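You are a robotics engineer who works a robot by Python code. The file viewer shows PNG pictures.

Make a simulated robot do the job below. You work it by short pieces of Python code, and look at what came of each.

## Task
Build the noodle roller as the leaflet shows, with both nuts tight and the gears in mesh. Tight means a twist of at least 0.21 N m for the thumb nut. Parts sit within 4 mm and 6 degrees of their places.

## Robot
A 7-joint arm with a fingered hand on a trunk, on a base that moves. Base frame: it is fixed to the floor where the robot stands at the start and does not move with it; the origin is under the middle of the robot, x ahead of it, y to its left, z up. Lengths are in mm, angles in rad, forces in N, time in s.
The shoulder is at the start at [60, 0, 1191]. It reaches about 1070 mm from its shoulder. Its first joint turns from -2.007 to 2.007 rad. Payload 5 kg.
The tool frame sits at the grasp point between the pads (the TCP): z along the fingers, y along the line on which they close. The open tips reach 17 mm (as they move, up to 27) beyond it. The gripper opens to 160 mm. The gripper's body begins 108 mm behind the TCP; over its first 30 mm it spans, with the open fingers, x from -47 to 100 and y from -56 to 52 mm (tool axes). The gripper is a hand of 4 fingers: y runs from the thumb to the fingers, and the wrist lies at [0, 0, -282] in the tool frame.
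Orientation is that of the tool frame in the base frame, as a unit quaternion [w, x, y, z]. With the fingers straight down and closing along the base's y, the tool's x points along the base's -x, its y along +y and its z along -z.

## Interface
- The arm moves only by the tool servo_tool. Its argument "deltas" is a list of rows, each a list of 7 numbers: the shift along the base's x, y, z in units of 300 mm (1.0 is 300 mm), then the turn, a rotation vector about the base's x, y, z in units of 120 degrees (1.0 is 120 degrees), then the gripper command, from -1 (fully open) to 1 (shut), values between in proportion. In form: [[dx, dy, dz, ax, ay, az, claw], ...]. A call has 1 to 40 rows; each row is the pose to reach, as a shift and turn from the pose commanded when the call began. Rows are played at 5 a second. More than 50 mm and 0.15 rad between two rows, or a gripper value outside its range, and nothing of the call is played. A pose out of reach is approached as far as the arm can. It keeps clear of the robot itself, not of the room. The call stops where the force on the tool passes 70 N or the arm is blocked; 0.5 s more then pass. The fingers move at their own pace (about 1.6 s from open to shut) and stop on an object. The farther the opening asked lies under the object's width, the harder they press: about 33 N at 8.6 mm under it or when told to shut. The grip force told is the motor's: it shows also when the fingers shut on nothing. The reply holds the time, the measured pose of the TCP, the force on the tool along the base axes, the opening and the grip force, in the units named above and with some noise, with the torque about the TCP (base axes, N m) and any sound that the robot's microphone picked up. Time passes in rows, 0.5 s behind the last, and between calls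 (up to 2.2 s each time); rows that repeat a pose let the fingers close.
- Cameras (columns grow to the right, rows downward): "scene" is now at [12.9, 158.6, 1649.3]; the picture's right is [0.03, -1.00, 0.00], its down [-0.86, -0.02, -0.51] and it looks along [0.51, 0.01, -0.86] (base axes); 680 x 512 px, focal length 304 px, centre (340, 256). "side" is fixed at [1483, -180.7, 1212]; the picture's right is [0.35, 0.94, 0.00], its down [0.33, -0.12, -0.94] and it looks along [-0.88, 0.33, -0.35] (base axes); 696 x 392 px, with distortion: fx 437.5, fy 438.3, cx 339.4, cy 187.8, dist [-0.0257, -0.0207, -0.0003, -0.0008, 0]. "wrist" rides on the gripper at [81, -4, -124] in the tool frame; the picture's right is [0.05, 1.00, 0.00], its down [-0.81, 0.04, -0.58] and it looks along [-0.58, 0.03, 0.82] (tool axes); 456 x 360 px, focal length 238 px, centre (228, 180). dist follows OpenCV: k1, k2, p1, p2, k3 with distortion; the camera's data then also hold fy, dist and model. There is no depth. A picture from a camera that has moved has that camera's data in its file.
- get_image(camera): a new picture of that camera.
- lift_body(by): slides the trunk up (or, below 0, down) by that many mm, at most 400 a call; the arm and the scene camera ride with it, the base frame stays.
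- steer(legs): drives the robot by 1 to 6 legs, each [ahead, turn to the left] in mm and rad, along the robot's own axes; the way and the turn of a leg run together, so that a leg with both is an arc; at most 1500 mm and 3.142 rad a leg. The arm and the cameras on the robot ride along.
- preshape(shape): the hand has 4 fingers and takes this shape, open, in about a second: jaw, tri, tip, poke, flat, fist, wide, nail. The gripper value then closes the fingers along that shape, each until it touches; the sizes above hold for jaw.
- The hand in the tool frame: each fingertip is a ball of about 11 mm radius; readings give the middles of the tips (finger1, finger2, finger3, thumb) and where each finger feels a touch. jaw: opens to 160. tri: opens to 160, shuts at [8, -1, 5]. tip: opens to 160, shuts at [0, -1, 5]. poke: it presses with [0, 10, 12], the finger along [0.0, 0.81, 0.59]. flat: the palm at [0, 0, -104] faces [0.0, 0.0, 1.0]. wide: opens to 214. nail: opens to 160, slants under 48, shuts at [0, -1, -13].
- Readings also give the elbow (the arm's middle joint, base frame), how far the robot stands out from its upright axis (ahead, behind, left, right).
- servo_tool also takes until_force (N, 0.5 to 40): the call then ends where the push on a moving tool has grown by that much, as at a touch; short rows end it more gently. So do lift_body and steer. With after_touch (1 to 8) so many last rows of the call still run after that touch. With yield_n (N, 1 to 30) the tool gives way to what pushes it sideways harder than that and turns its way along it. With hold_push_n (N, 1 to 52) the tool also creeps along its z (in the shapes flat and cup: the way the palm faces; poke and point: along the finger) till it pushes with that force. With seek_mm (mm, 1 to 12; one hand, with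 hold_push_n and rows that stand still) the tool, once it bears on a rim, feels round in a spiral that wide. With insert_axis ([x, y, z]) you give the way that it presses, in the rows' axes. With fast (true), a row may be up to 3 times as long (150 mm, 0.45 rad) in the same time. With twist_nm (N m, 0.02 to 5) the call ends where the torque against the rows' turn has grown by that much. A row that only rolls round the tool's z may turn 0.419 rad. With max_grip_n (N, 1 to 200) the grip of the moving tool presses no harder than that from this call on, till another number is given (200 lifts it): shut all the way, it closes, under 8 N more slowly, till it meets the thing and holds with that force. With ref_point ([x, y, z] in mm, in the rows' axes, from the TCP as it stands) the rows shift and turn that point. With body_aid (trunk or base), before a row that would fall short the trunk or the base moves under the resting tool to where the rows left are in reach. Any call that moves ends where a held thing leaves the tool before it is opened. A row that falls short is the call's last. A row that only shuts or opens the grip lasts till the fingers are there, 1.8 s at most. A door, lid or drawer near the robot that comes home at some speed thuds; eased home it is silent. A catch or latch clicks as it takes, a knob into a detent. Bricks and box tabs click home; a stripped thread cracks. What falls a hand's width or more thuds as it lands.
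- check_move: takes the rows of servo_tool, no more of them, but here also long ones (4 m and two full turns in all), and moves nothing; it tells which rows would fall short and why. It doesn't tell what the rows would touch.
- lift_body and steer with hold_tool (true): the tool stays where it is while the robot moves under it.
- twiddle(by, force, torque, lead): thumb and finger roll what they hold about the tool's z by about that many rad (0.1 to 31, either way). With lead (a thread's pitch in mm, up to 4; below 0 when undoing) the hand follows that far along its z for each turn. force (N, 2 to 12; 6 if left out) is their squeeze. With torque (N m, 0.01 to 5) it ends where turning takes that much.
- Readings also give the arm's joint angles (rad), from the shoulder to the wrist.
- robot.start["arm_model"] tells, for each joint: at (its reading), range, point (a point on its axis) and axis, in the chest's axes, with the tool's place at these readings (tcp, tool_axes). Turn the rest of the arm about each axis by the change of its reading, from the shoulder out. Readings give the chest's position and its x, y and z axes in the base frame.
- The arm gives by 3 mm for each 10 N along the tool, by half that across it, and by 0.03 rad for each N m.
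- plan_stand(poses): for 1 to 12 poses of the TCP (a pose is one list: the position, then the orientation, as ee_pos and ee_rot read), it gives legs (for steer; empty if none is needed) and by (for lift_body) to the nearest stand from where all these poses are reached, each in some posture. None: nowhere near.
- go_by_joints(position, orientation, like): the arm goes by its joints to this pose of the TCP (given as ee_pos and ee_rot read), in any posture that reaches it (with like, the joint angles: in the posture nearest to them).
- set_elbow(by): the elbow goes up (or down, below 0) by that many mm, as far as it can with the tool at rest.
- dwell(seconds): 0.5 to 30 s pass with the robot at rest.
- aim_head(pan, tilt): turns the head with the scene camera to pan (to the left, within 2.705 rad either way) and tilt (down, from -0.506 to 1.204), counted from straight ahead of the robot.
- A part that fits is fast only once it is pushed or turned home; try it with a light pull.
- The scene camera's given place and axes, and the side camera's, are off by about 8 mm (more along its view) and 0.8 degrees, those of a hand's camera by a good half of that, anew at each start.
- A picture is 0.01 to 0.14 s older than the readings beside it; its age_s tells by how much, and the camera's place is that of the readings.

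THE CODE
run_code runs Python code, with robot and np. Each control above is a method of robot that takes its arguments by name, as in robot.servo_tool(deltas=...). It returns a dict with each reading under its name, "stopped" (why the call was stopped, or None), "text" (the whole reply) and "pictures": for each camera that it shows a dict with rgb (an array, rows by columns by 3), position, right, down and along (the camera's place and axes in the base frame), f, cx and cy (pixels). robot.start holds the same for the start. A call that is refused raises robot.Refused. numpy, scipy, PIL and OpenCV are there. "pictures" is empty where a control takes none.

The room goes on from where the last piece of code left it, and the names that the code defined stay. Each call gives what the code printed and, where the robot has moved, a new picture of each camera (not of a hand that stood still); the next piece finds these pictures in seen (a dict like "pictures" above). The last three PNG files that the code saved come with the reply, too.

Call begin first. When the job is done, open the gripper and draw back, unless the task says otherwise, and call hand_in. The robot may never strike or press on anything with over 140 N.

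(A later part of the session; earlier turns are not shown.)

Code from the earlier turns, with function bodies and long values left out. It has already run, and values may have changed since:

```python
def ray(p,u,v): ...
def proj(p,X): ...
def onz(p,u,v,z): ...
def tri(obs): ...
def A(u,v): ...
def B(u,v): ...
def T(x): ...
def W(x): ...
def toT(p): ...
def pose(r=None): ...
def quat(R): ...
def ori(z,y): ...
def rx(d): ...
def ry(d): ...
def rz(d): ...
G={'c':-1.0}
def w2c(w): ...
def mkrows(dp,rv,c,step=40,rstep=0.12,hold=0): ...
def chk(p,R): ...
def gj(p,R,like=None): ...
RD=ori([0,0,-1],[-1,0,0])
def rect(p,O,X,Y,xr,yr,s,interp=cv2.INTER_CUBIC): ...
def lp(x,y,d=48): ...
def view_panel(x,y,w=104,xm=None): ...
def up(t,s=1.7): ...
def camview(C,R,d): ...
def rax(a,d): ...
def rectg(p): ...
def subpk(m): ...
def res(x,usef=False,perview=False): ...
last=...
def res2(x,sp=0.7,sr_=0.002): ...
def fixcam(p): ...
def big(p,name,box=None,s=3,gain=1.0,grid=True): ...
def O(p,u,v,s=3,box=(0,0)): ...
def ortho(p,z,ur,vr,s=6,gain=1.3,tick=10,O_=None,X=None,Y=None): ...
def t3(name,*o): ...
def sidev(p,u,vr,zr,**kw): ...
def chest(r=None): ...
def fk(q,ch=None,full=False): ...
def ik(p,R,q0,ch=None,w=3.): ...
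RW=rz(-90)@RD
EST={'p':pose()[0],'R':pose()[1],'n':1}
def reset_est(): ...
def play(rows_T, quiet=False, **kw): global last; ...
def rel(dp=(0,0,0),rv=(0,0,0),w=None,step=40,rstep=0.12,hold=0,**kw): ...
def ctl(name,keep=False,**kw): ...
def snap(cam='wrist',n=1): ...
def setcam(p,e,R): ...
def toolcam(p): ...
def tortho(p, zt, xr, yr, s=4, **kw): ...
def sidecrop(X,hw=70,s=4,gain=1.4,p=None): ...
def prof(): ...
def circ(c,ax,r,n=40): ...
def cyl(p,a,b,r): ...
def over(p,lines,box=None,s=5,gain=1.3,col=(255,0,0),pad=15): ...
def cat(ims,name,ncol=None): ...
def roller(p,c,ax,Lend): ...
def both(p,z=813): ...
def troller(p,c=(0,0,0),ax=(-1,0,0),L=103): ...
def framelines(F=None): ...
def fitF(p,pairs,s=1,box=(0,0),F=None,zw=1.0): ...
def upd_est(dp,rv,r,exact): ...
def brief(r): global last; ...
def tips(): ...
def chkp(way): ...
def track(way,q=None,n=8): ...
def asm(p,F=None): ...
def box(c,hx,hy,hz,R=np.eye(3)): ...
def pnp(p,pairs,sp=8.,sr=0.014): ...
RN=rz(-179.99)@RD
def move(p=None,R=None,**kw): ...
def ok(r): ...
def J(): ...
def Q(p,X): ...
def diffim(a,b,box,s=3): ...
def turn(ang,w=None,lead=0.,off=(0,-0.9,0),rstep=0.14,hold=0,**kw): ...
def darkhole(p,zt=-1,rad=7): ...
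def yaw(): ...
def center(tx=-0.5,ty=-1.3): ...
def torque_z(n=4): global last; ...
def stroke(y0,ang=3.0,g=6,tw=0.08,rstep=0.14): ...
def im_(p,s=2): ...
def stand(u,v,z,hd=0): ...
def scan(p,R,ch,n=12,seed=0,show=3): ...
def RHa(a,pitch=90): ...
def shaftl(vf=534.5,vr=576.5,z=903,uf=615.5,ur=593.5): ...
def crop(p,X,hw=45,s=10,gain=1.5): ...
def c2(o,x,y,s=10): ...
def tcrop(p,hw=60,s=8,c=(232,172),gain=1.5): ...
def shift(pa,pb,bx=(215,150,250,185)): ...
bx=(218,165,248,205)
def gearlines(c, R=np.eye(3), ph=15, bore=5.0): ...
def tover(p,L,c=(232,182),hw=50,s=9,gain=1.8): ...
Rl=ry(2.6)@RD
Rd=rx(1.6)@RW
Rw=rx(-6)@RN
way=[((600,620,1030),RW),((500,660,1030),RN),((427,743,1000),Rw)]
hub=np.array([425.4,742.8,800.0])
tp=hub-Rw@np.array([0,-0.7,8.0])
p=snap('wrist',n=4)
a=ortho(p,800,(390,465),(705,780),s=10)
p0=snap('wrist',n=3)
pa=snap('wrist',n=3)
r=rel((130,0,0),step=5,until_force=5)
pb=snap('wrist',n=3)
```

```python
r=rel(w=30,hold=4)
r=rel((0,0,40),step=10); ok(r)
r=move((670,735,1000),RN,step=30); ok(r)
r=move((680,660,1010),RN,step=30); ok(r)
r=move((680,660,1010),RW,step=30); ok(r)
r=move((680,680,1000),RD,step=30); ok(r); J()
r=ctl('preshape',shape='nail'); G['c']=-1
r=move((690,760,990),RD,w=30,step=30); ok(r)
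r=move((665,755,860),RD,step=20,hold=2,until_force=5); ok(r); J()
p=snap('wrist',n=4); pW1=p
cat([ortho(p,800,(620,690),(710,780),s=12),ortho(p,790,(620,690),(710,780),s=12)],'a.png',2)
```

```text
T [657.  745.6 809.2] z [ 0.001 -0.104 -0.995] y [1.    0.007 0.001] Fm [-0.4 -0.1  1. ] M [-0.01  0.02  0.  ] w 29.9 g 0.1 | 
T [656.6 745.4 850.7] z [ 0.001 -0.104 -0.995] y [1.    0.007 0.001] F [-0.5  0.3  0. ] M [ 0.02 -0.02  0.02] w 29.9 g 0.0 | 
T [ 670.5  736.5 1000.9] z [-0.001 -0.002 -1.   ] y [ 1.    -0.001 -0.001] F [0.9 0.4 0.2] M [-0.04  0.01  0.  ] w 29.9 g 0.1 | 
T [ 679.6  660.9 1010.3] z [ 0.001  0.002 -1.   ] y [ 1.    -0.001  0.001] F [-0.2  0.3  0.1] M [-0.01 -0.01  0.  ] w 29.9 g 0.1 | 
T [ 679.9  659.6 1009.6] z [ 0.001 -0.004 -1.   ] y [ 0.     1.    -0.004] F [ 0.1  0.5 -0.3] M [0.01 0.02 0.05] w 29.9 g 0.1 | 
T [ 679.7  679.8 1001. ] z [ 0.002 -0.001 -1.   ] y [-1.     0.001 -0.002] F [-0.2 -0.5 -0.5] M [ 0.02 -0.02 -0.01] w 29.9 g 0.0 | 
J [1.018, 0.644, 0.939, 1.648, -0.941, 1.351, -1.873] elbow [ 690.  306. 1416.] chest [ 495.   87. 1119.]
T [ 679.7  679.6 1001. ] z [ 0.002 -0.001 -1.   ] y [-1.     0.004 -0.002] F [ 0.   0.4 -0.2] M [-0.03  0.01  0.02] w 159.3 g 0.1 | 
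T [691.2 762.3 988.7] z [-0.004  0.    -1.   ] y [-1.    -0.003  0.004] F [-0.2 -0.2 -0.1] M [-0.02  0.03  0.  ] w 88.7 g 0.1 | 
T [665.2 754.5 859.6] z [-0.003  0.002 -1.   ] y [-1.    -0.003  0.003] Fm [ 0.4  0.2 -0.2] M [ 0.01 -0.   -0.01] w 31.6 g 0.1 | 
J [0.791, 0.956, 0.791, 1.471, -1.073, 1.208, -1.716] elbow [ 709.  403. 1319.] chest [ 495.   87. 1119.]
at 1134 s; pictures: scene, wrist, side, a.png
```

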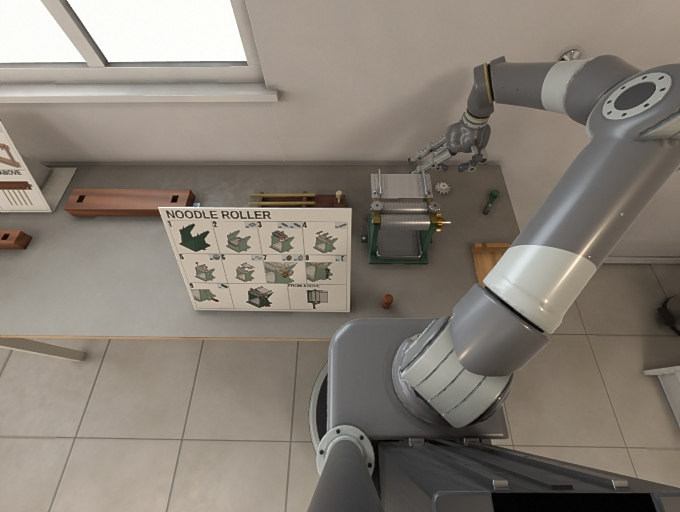

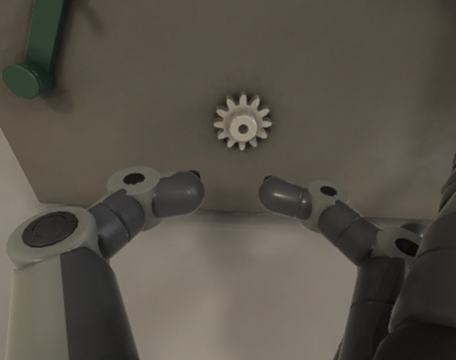

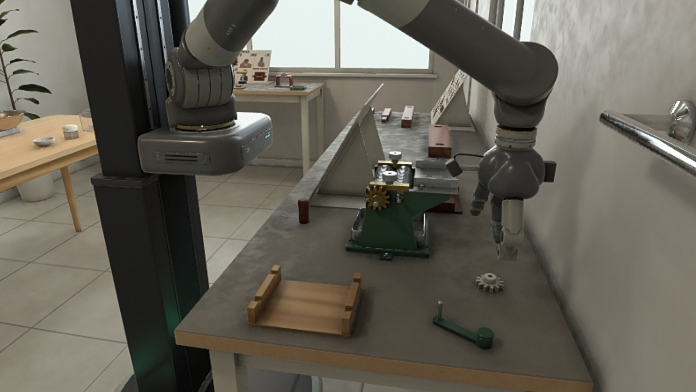

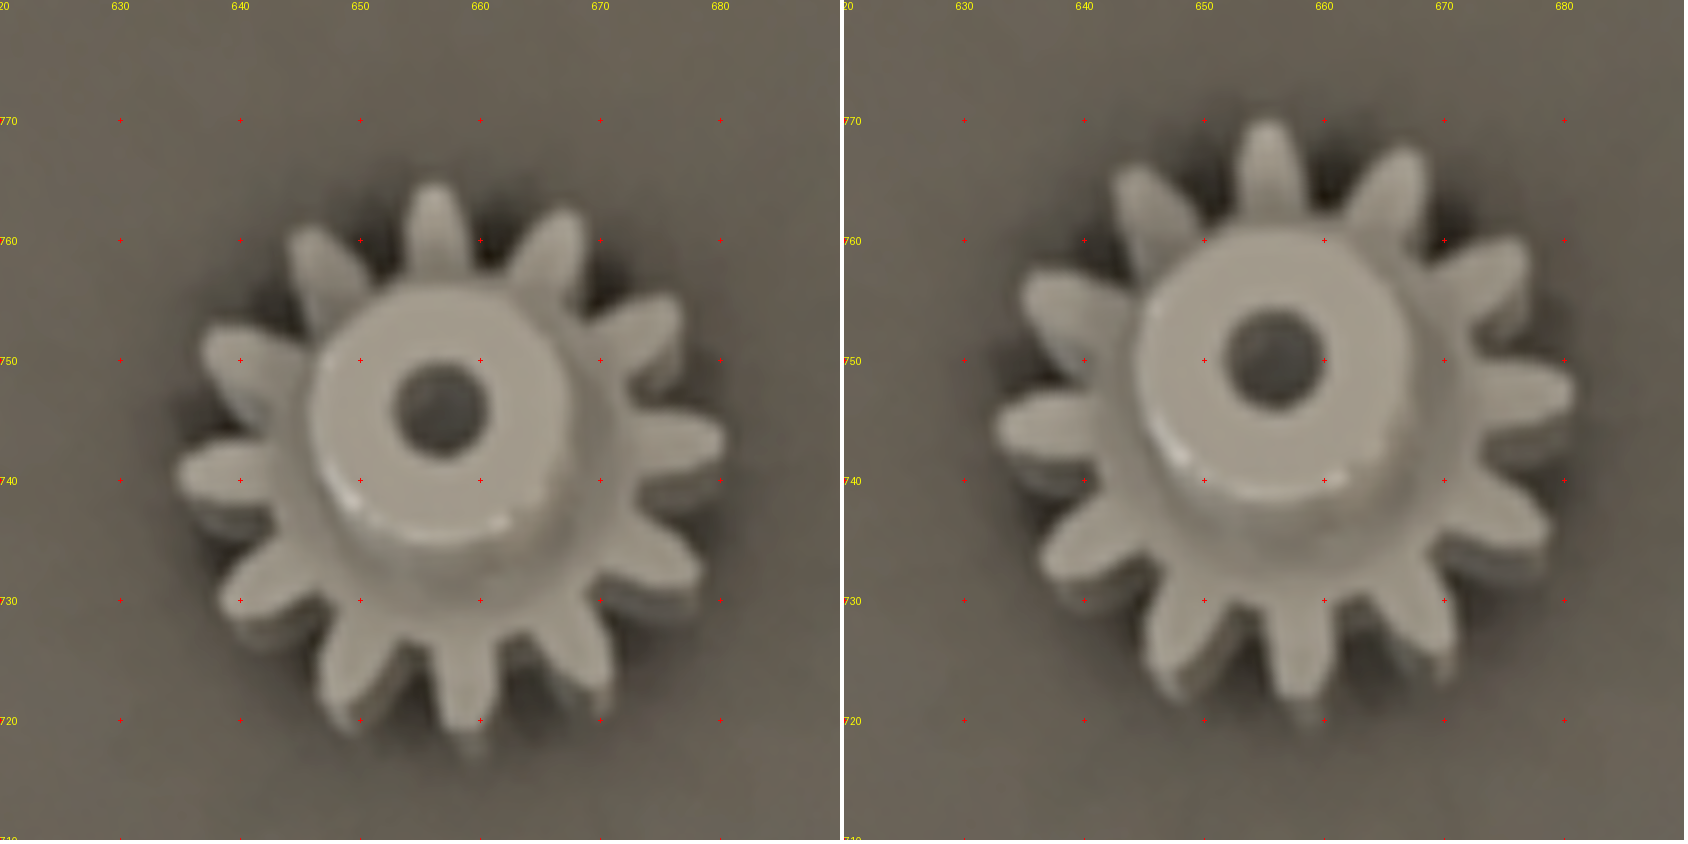

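```python
Rl2=rz(-11.4)@Rl
hub=np.array([656.7,745.8,800.0])
tp=hub-Rl2@np.array([0,-0.8,-10.7])
r=move(tp+[0,0,17],Rl2,w=27,step=10,hold=1,until_force=4); ok(r)
p=snap('wrist',n=4)
d=darkhole(p,EST['p'][2]-800,rad=7) if False else None
a=tortho(p,EST['p'][2]-800,(-20,20),(-35,35),s=12)
print(EST['R'].T@(hub-EST['p']))
cat([a],'a.png',1)
```

```text
T [655.  744.4 805.2] z [-0.04   0.009 -0.999] y [-0.98   0.197  0.041] F [-0.2  0.9 -0.4] M [-0.04  0.01 -0.01] w 27.7 g 0.0 | 
[-0.415 -1.575  5.997]
at 1136 s; pictures: scene, wrist, side, a.png
```

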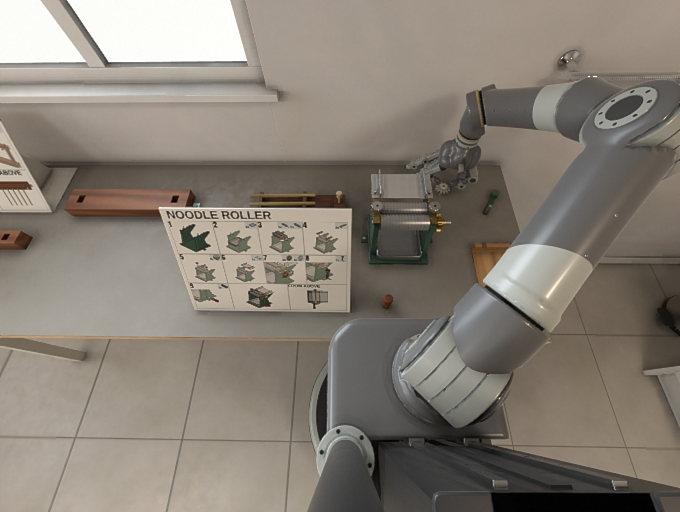

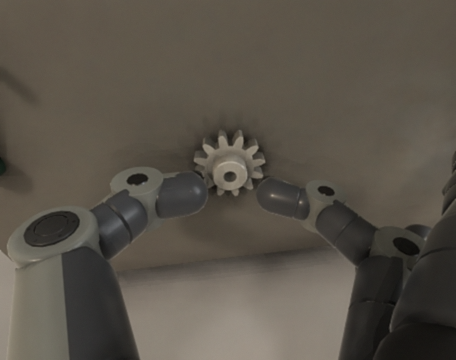

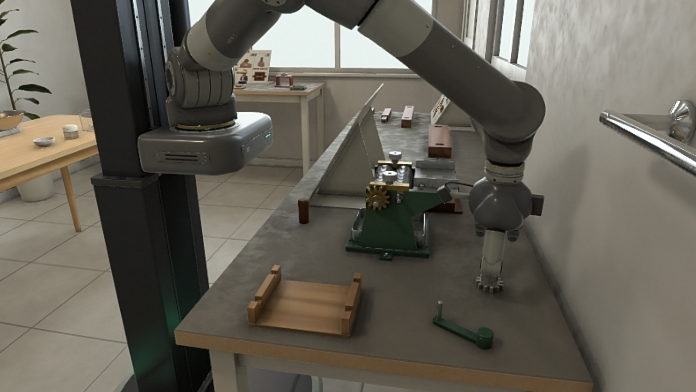

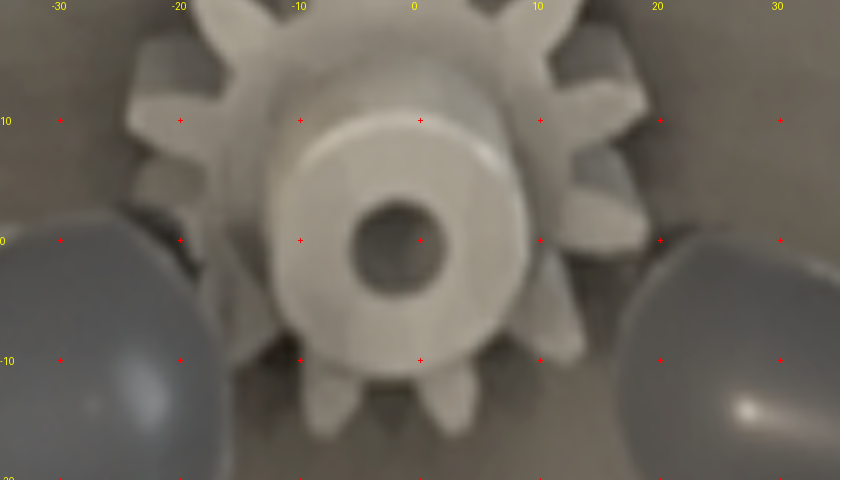

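```python
r=rel(-0.5*Rl2[:,0]-0.2*Rl2[:,1]+[0,0,-11],w=26,step=4,until_force=4); ok(r)
r=rel((0,0,-10),step=0.8,until_force=3.5)
r=rel(w=0,hold=9,max_grip_n=5,hold_push_n=3); tips()
r=rel(w=0,hold=4,max_grip_n=7); tips()
p0=snap('wrist',n=4); print(EST['p'])
r=rel((0,0,7),step=1.5,hold=3)
pa=snap('wrist',n=4)
r=move((700,725,797),Rl,step=4,rstep=0.03,hold=2); ok(r)
pb=snap('wrist',n=4)
print(shift(p0,pa,bx),shift(pa,pb,bx))
GL=gearlines(np.array([0,-1.2,-0.7]),rx(2.6),bore=4)
cat([tover(p0,GL,s=8,gain=1.3),tover(pb,GL,s=8,gain=1.3)],'b.png',2)
```

```text
T [656.4 745.8 795.1] z [-0.04   0.009 -0.999] y [-0.98   0.197  0.041] F [-0.8  0.3 -0.5] M [ 0.01 -0.01 -0.02] w 27.2 g 0.1 | 
T [656.6 745.4 788.3] z [-0.039  0.008 -0.999] y [-0.98   0.195  0.039] F [ 0.5 -0.3  1.1] M [ 0.01 -0.06 -0.01] w 26.7 g 0.1 | touch: [-, -, -, [-0.1, -16.3, -2.5]] / stopped in row 12: force
T [656.2 746.  787.2] z [-0.037  0.006 -0.999] y [-0.98   0.195  0.038] Fm [-0.  -0.2  3.1] M [-0.02 -0.09 -0.03] w 18.7 g 4.8 | touch: [-, [0.1, 11.0, -11.1], -, [-0.7, -16.0, -6.9]]
tips [[30.4, 101.1, 1.5], [-0.6, 19.6, -11.6], [-30.3, 100.5, 2.4], [0.3, -22.2, -13.8]]
T [655.8 746.  787.4] z [-0.044  0.007 -0.999] y [-0.98   0.195  0.045] Fm [-0.3 -0.2  3.4] M [0.04 0.11 0.03] w 17.8 g 7.1 | touch: [[29.6, 96.8, 13.0], [2.2, 11.0, -10.9], [-29.1, 95.7, 13.7], [0.5, -13.0, -9.8]]
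tips [[29.6, 97.2, 3.6], [-0.6, 19.6, -11.6], [-29.9, 97.3, 2.9], [0.4, -21.2, -14.2]]
[656.019 745.977 787.3  ]
T [654.9 744.7 794.5] z [-0.04   0.009 -0.999] y [-0.98   0.195  0.041] Fm [-0.7  0.2 -0.2] M [-0.02  0.01  0.01] w 18.0 g 3.1 | touch: [-, [1.6, 10.9, -9.9], -, [0.7, -11.0, -11.6]]
T [700.2 724.7 796.9] z [-0.043  0.001 -0.999] y [-0.999  0.006  0.043] Fm [-0.1 -0.1 -0.5] M [-0.01  0.01 -0.02] w 18.0 g 3.5 | touch: [-, [2.0, 10.7, -10.6], -, [0.9, -10.5, -11.6]]
(array([ 0.73, -0.41], dtype=float32), 0.987) (array([-0.16,  0.09], dtype=float32), 0.963)
at 1150 s; pictures: scene, wrist, side, b.png
```

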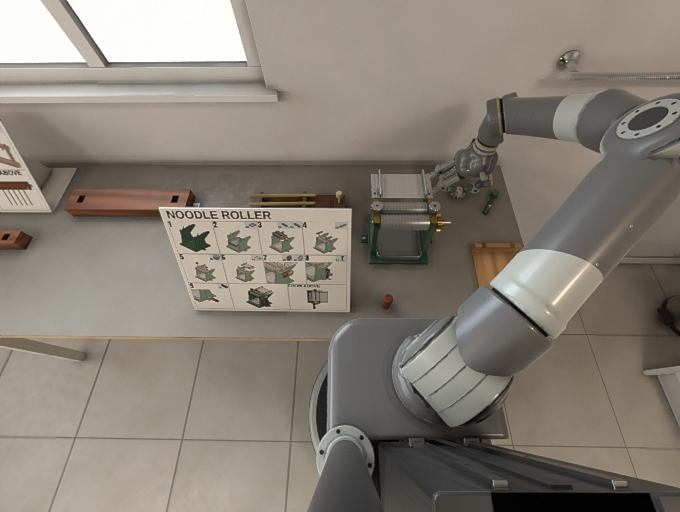

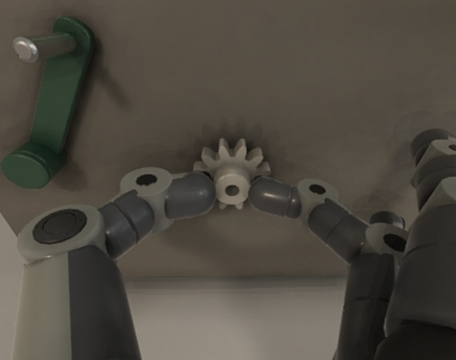

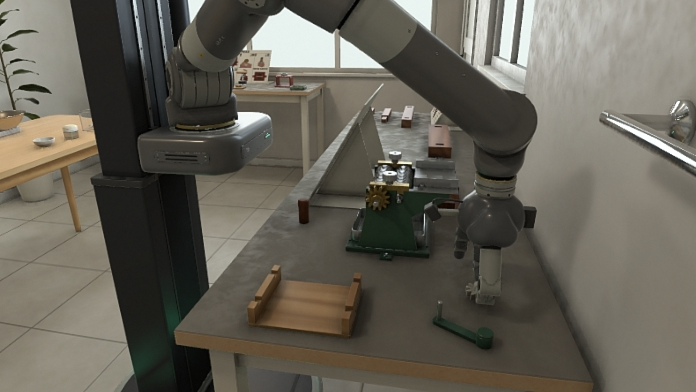

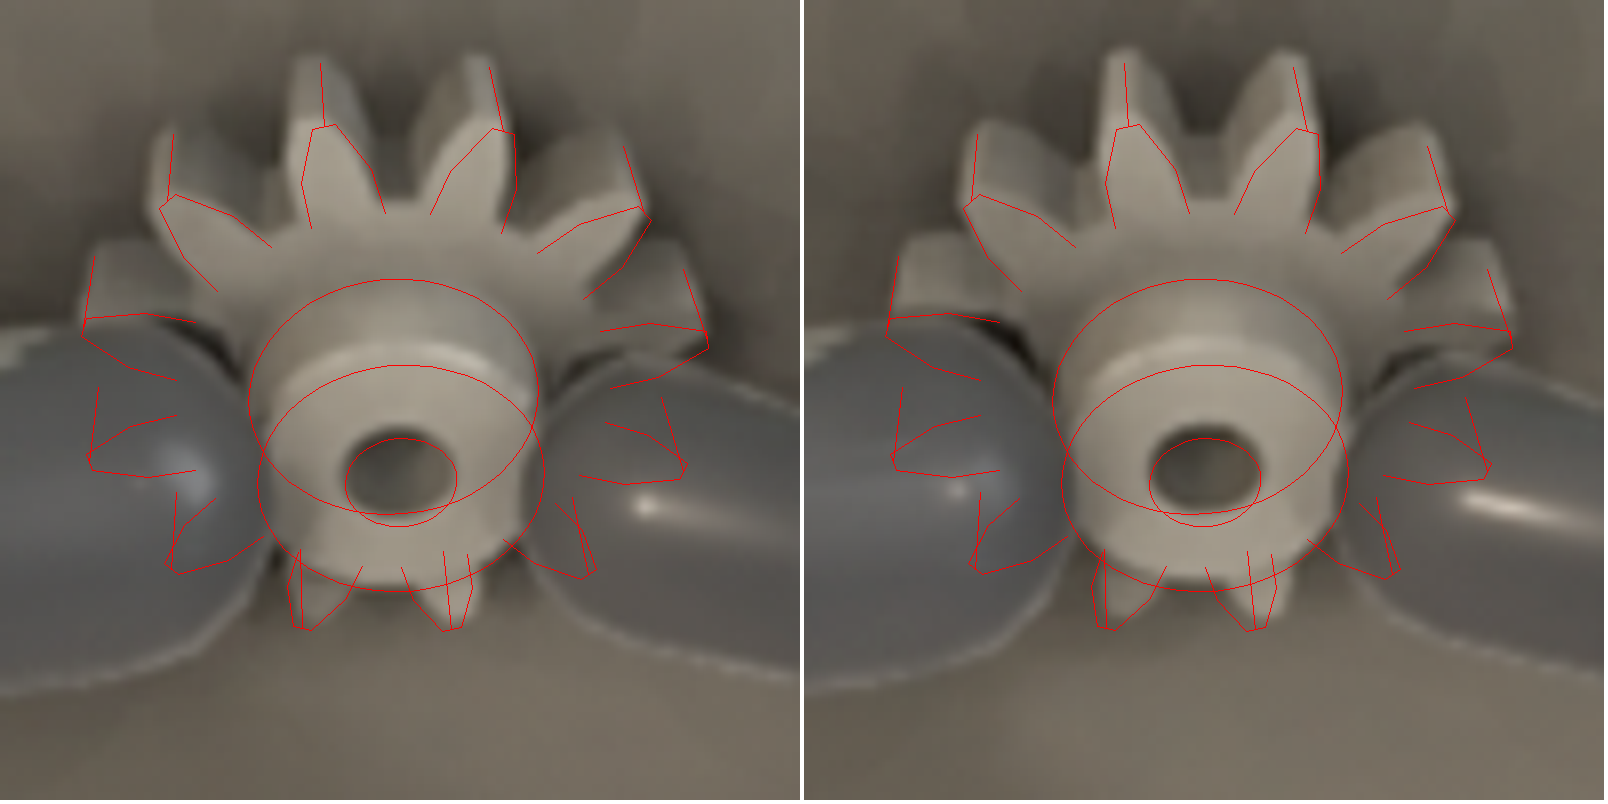

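```python
r=move((705,700,836),Rl,step=5); ok(r)
r=move((765,640,836),Rl,step=6); ok(r)
print(last['grip_width'])
r=move((774,518.6,831),Rl,step=6,hold=1); ok(r)
pa=snap('wrist',n=4); print(shift(pb,pa,bx), last['grip_width'], EST['p'])
cat([tover(pa,GL,s=8,gain=1.3),ortho(pa,814,(725,825),(480,560),s=9)],'b.png',2)
```

```text
T [705.  700.4 836.6] z [-0.043  0.001 -0.999] y [-0.999  0.006  0.043] F [-0.1  0.6  0.2] M [ 0.01 -0.   -0.04] w 18.0 g 2.9 | touch: [-, [1.3, 11.0, -11.5], -, [0.7, -10.8, -11.7]]
T [766.1 638.6 836.2] z [-0.043  0.001 -0.999] y [-0.999  0.006  0.043] F [ 0.6  0.1 -0.6] M [0.   0.   0.05] w 18.0 g 2.8 | touch: [-, [1.6, 12.3, -10.5], -, [1.0, -9.5, -10.7]]
18.0
T [773.3 519.4 830.9] z [-0.051  0.003 -0.999] y [-0.999 -0.001  0.051] F [-0.  -0.1 -0.1] M [ 0.01 -0.    0.04] w 18.0 g 2.9 | touch: [-, [1.8, 11.4, -11.0], -, [1.6, -10.6, -11.2]]
(array([ 0.14, -0.17], dtype=float32), 0.929) 18.0 [773.854 518.754 830.98 ]
at 1160 s; pictures: scene, wrist, side, b.png
```

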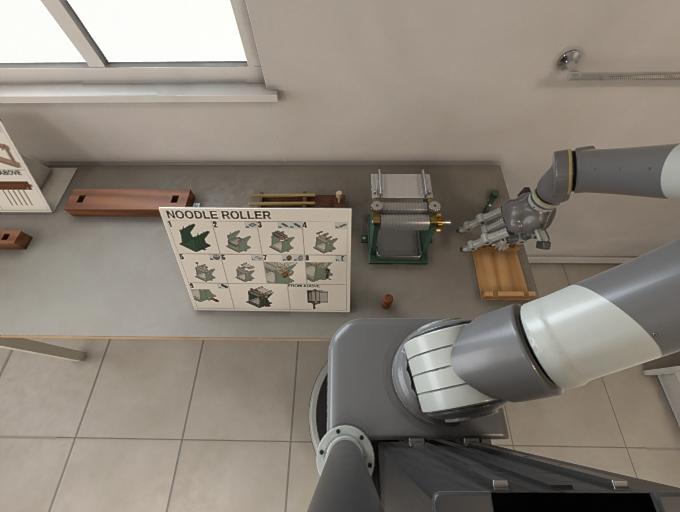

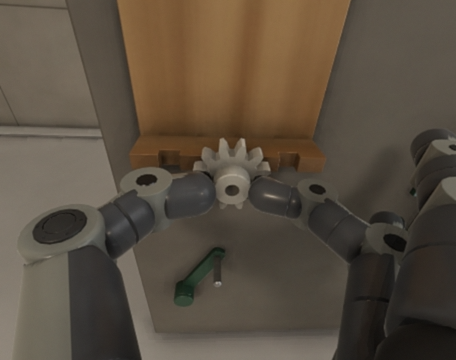

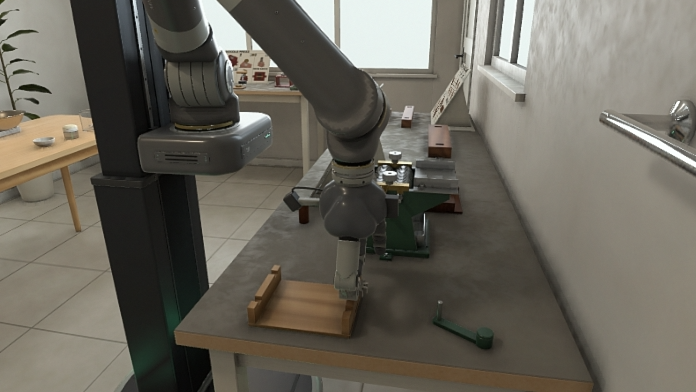

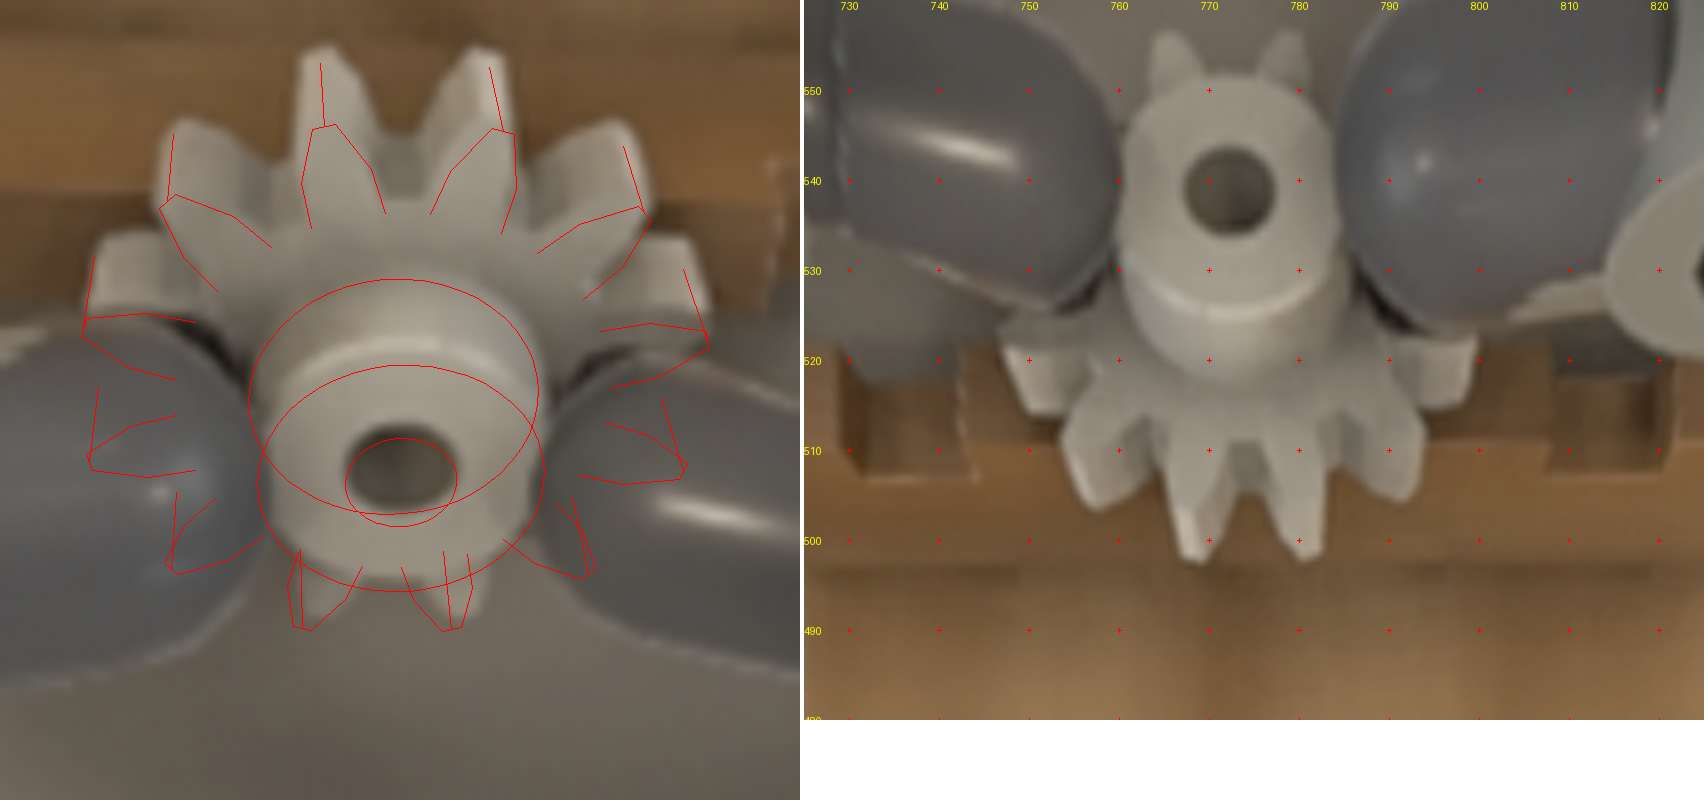

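```python
r=rel((0,-0.5,-12),step=0.8,until_force=2.5)
r=rel(w=22,hold=3)
r=rel(w=32,hold=3)
r=rel((0,0,40),step=8,hold=1); ok(r)
r=rel((0,0,25),step=10); ok(r)
r=ctl('preshape',shape='tip'); G['c']=-1
r=move((775.5,517,870),Rd,w=58,step=10,hold=2); ok(r); J()
r=rel((0,0,-26),step=8,hold=2); ok(r)
p=snap('wrist',n=4); pG4=p
zt=EST['p'][2]-824.3; print(zt)
cat([tortho(p,zt,(-30,30),(-45,45),s=10),tortho(p,zt-10,(-30,30),(-45,45),s=10)],'a.png',2)
```

```text
T [773.5 518.6 824.3] z [-0.05   0.001 -0.999] y [-0.999 -0.001  0.05 ] F [-0.6  0.1  1. ] M [ 0.03 -0.04  0.03] w 17.9 g 4.2 | touch: [-, [1.4, 10.8, -10.9], -, [0.0, -12.2, -9.7]] / stopped in row 13: force
T [773.5 518.6 824. ] z [-0.05   0.001 -0.999] y [-0.999 -0.001  0.05 ] Fm [-0.1 -0.2  0.8] M [ 0.08  0.01 -0.03] w 21.4 g 0.0 | 
T [773.5 518.6 824.6] z [-0.05   0.001 -0.999] y [-0.999 -0.001  0.05 ] Fm [-0.3 -0.1  1.5] M [-0.03 -0.04 -0.01] w 31.6 g 0.0 | touch: [-, -, -, [1.2, -21.0, -2.7]]
T [773.5 519.  861.9] z [-0.05   0.001 -0.999] y [-0.999 -0.001  0.05 ] F [ 1.   0.5 -0.9] M [ 0.05 -0.01  0.02] w 31.5 g 0.0 | 
T [774.5 519.8 887.5] z [-0.048 -0.    -0.999] y [-0.999  0.001  0.048] F [-0.2 -1.  -0.1] M [-0.04  0.   -0.01] w 31.5 g 0.2 | 
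T [774.4 519.6 888. ] z [-0.048 -0.    -0.999] y [-0.999  0.001  0.048] F [ 0.5  0.5 -0.4] M [ 0.03 -0.03  0.03] w 159.2 g 0.0 | 
T [775.9 515.6 870.3] z [ 0.003  0.026 -1.   ] y [-0.002  1.     0.026] Fm [ 0.3  0.4 -0.1] M [ 0.01  0.02 -0.02] w 57.9 g 0.0 | 
J [1.18, 0.511, 0.592, 2.094, -0.648, 0.74, -0.463] elbow [ 687.  253. 1439.] chest [ 495.   86. 1119.]
T [774.1 516.  843.8] z [ 0.003  0.026 -1.   ] y [-0.006  1.     0.026] Fm [0.1 0.  0. ] M [-0.   -0.01  0.  ] w 57.9 g 0.2 | 
19.73333333333335
at 1174 s; pictures: scene, wrist, side, a.png
```

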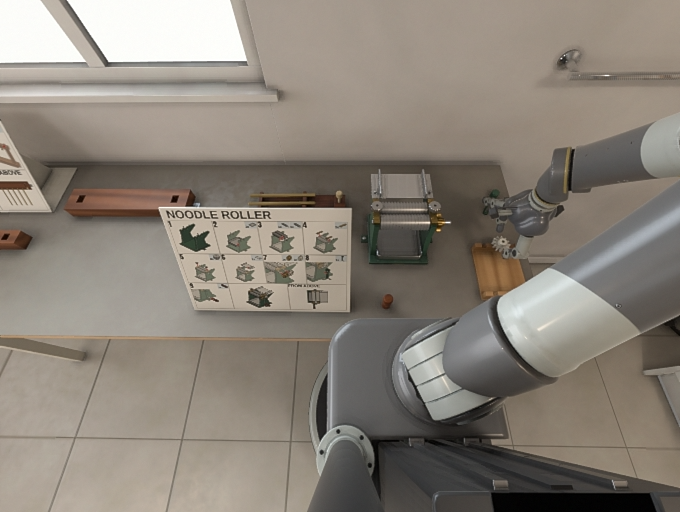

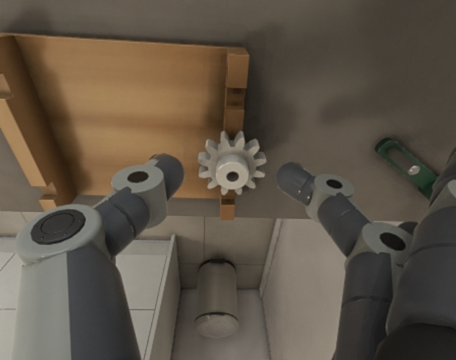

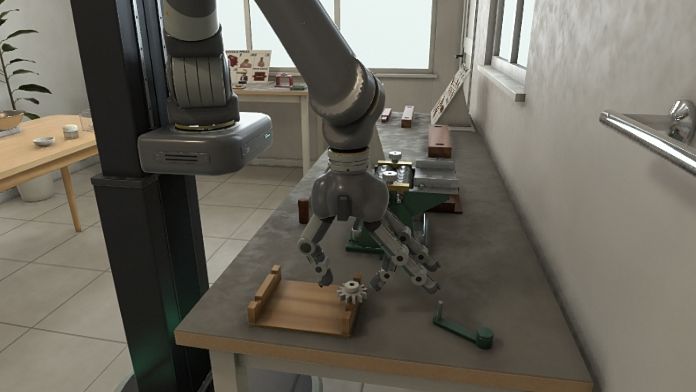

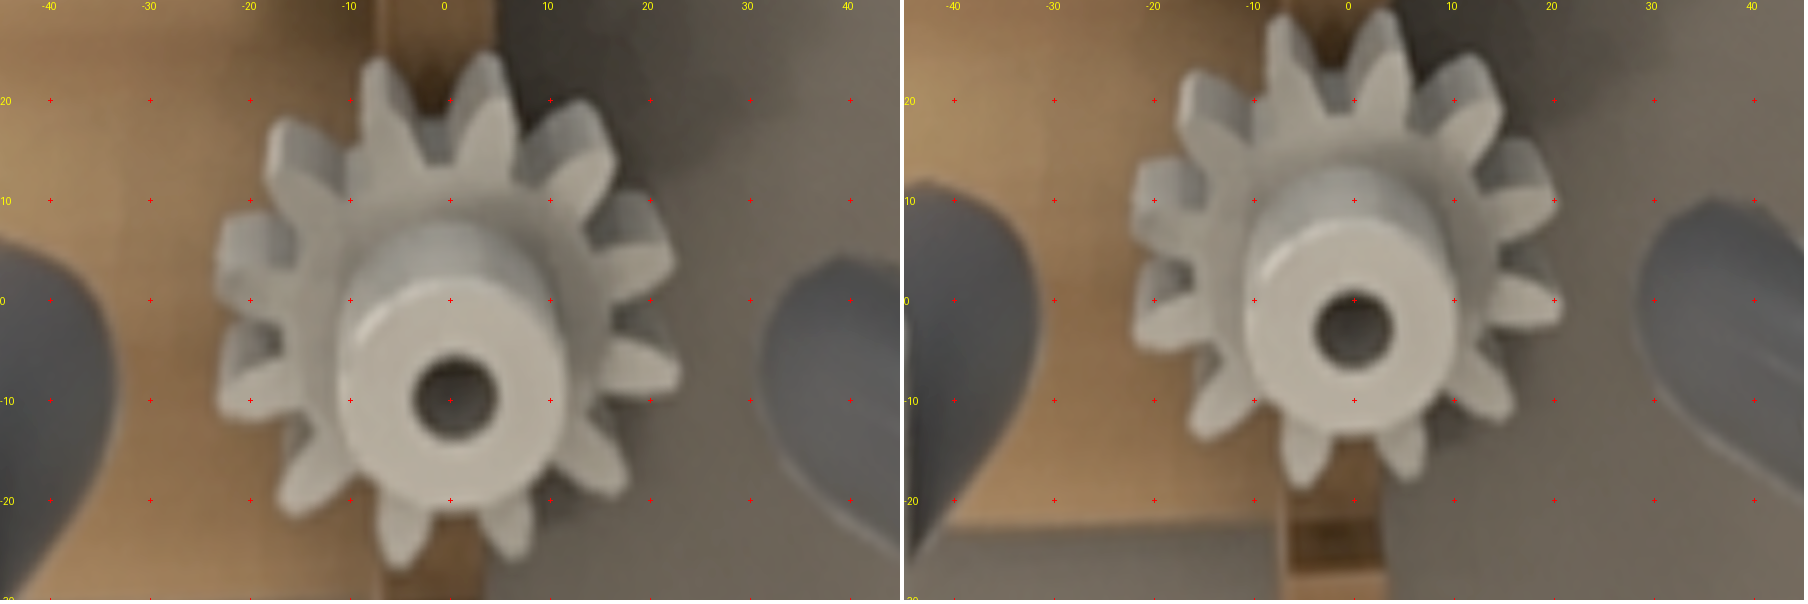

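```python
Rd2=Rd@rz(-3.6)
r=move(EST['p']-3.2*Rd[:,0]+[0,0,-3],Rd2,step=4,hold=1); ok(r)
r=rel((0,0,826.0-EST['p'][2]),step=4,until_force=3); ok(r)
r=rel(w=0,hold=10,max_grip_n=6); tips()
r=rel(w=0,hold=5,max_grip_n=16); tips()
p0=snap('wrist',n=4)
r=rel((0,0,8),step=2,hold=3); ok(r)
pa=snap('wrist',n=6); pGW=pa
print(shift(p0,pa,bx))
GL=gearlines(np.array([-0.3,0.3,1.4]),rx(1.6),bore=4)
cat([tover(p0,GL,s=8,gain=1.3),tover(pa,GL,s=8,gain=1.3)],'b.png',2)
```

```text
T [779.1 516.3 841.8] z [ 0.002  0.028 -1.   ] y [-0.062  0.998  0.028] F [-0.3 -0.7 -0.4] M [-0.02 -0.01  0.02] w 57.9 g 0.0 | 
T [778.8 515.7 826.6] z [ 0.002  0.026 -1.   ] y [-0.06   0.998  0.026] F [0.3 0.2 0.4] M [ 0.01 -0.02 -0.02] w 57.9 g 0.1 | 
T [778.8 516.  826.4] z [ 0.002  0.026 -1.   ] y [-0.06   0.998  0.026] Fm [-0.1  0.1  0. ] M [ 0.01 -0.02  0.  ] w 40.8 g 6.3 | touch: [-, [0.3, 22.7, 6.3], -, [1.3, -24.1, 4.2]]
tips [[30.4, 95.2, 4.2], [-0.3, 30.5, 5.5], [-29.4, 94.9, 4.5], [0.0, -33.5, 4.2]]
T [778.9 515.9 826.4] z [ 0.002  0.026 -1.   ] y [-0.06   0.998  0.026] Fm [-0.1 -0.1  0.4] M [-0.01 -0.02  0.04] w 39.4 g 16.1 | touch: [-, [-0.4, 22.7, 5.7], -, [0.6, -24.5, 4.1]]
tips [[30.5, 94.6, 4.5], [0.1, 29.1, 6.3], [-29.4, 94.9, 4.5], [-0.3, -31.8, 3.5]]
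T [777.4 515.9 834.6] z [ 0.002  0.026 -1.   ] y [-0.06   0.998  0.026] Fm [ 0.1 -0.2 -0.5] M [0.04 0.03 0.  ] w 39.4 g 16.4 | touch: [-, [-0.2, 23.3, 5.8], -, [0.7, -24.5, 3.2]]
(array([ 0.02, -0.06], dtype=float32), 0.998)
at 1182 s; pictures: scene, wrist, side, b.png
```

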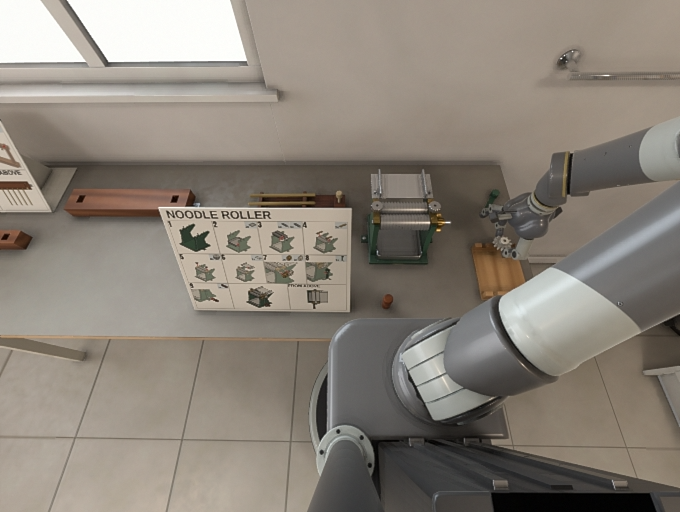

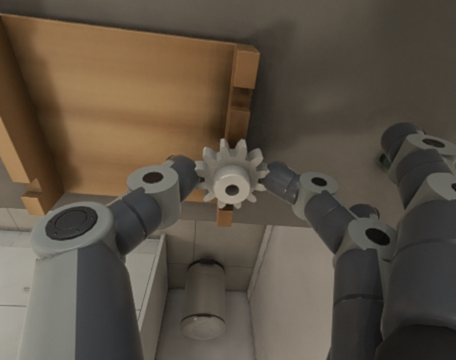

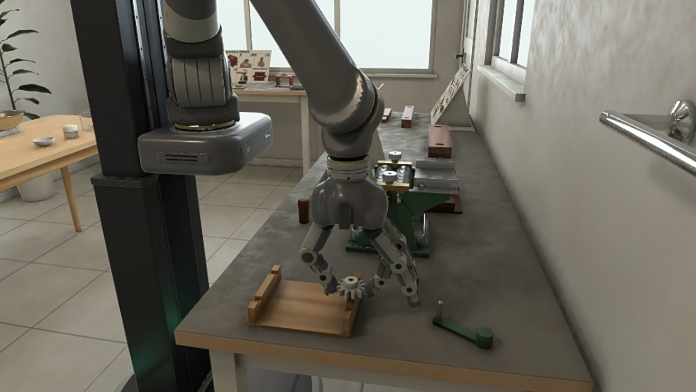

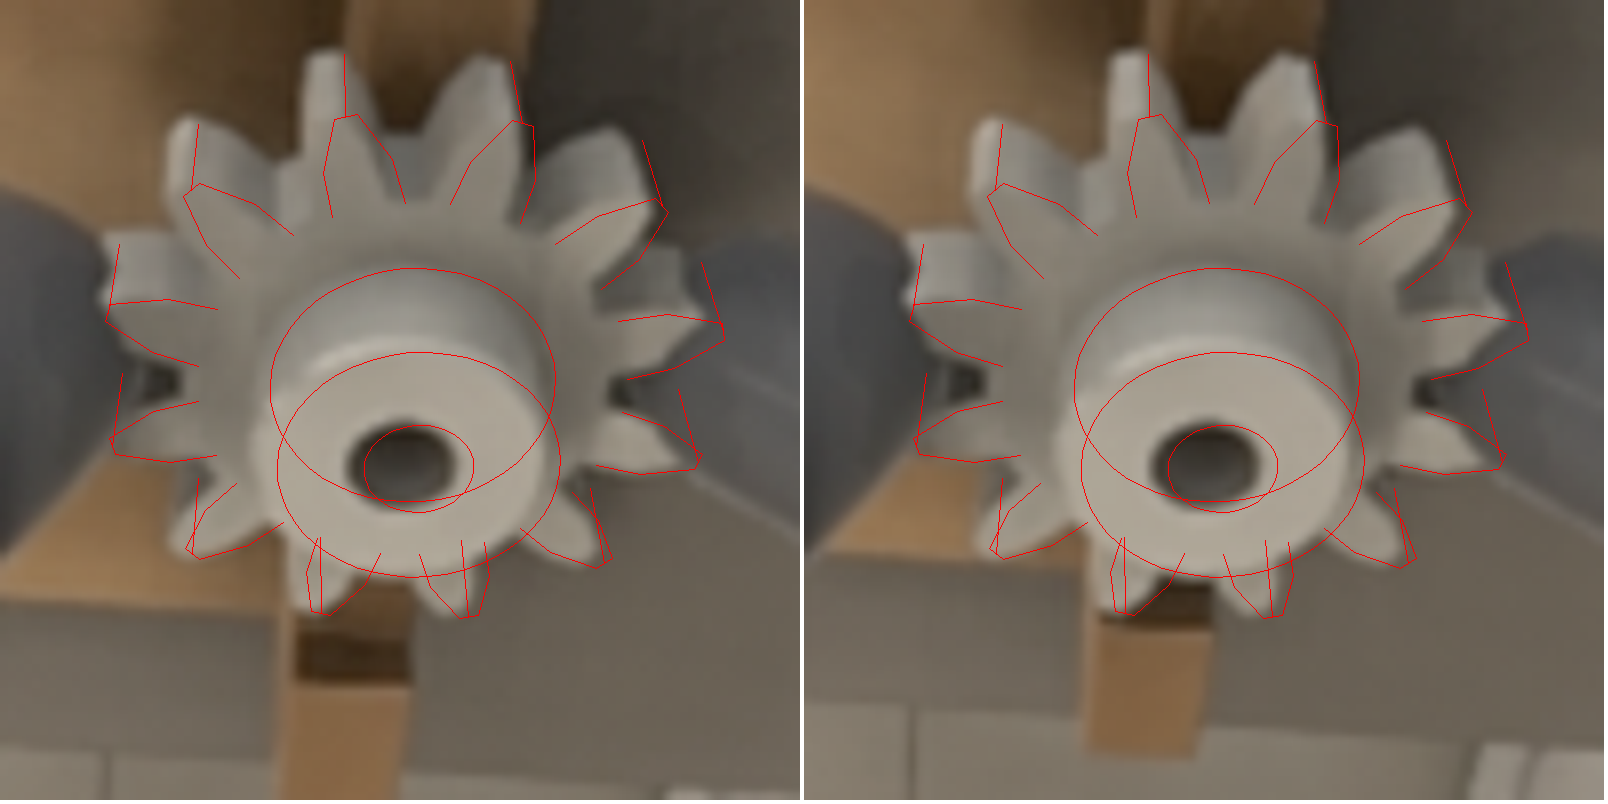

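```python
r=move((775,518,900),Rd,step=12); ok(r)
r=move((720,540,1020),RHa(30,20),step=18,rstep=0.09); ok(r); J()
r=ctl('set_elbow',by=1350-last['elbow'][2]); print(r['stopped']); J(); reset_est()
Rins2=RHa(15)@rx(-1.6)
xo=Rins2[:,0]; print(xo)
TR2=np.array([590.5,576.5,903.0])
way=[((705,570,980),RHa(30,55)),((690,590,935),RHa(20,80)),((660,605,900),Rins2)]
print(chkp(way+[((585,576,903),Rins2)]))
for p_,R_ in way:
    r=move(p_,R_,step=15,rstep=0.08); ok(r); J()
r=move(TR2+[23,0,0]-36*xo,Rins2,step=10,hold=2,until_force=4); ok(r)
p=snap('wrist',n=6); pI4=p
tt=EST['R'].T@(TR2-EST['p']); print(tt)
GL=gearlines(np.array([-0.1,-0.95,1.4]),rx(1.6),bore=4)
cat([tortho(p,tt[2],(20,60),(-20,20),s=20,tick=5,gain=1.8),tover(p,GL,s=8,gain=1.5)],'a.png',2)
```

```text
T [775.  517.3 900.4] z [-0.005  0.034 -0.999] y [-0.004  0.999  0.034] F [ 0.9 -0.2 -0.1] M [ 0.    0.   -0.01] w 39.4 g 16.1 | touch: [-, [-0.7, 23.6, 6.4], -, [1.2, -24.3, 3.9]]
T [ 719.7  541.7 1019.8] z [-0.345  0.002 -0.938] y [-0.814  0.497  0.3  ] F [-0.2 -0.   0.1] M [ 0.    0.04 -0.02] w 39.4 g 6.9 | touch: [-, [0.7, 23.2, 6.4], -, [1.0, -23.6, 3.7]]
J [1.553, 0.567, 1.108, 1.841, -0.607, 1.421, -1.829] elbow [ 717.  188. 1433.] chest [ 495.   86. 1119.]
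T [ 719.3  541.6 1019.5] z [-0.341  0.001 -0.94 ] y [-0.814  0.5    0.296] F [-0.1 -0.2 -0.1] M [0.02 0.01 0.  ] w 39.6 g 6.9 | touch: [-, [-0.1, 22.8, 6.5], -, [0.4, -23.9, 3.6]]
None
J [1.698, 0.929, 1.496, 1.845, -1.075, 1.6, -1.541] elbow [ 807.  147. 1351.] chest [ 494.   88. 1120.]
[-0.    -0.966  0.259]
every row is in reach
T [705.3 567.7 980.9] z [-0.819 -0.005 -0.574] y [-0.499  0.501  0.708] F [ 0.  -1.   0.1] M [ 0.02 -0.01  0.01] w 39.6 g 7.1 | touch: [-, [-0.2, 23.5, 6.0], -, [0.2, -23.1, 3.8]]
J [1.581, 1.304, 1.353, 1.552, -0.916, 1.836, -1.834] elbow [ 872.  184. 1213.] chest [ 495.   86. 1118.]
T [689.  589.9 935.4] z [-0.986 -0.002 -0.169] y [-0.16   0.34   0.927] F [-0.1 -1.  -0.4] M [-0.01  0.02 -0.02] w 39.6 g 7.5 | touch: [-, [0.4, 22.9, 5.3], -, [-0.1, -23.2, 3.9]]
J [1.494, 1.607, 1.304, 1.34, -0.86, 2.039, -2.196] elbow [ 876.  219. 1084.] chest [ 495.   87. 1110.]
T [658.5 605.6 899.4] z [-0.999  0.008  0.033] y [0.034 0.259 0.965] F [-0.5 -0.1 -0.9] M [-0.02  0.01 -0.02] w 39.6 g 7.3 | touch: [-, [0.6, 22.3, 6.7], -, [-0.3, -23.9, 4.3]]
J [1.442, 1.778, 1.292, 1.269, -0.822, 2.066, -2.33] elbow [ 862.  235. 1021.] chest [ 495.   87. 1110.]
T [614.3 610.7 894.3] z [-0.999  0.009  0.031] y [0.033 0.262 0.965] Fm [-0.3 -0.1 -0.3] M [-0.02 -0.02 -0.01] w 39.6 g 7.4 | touch: [-, [0.2, 22.9, 5.0], -, [0.5, -24.9, 4.6]]
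[35.852 -0.78  23.136]
at 1195 s; pictures: scene, wrist, side, a.png
```

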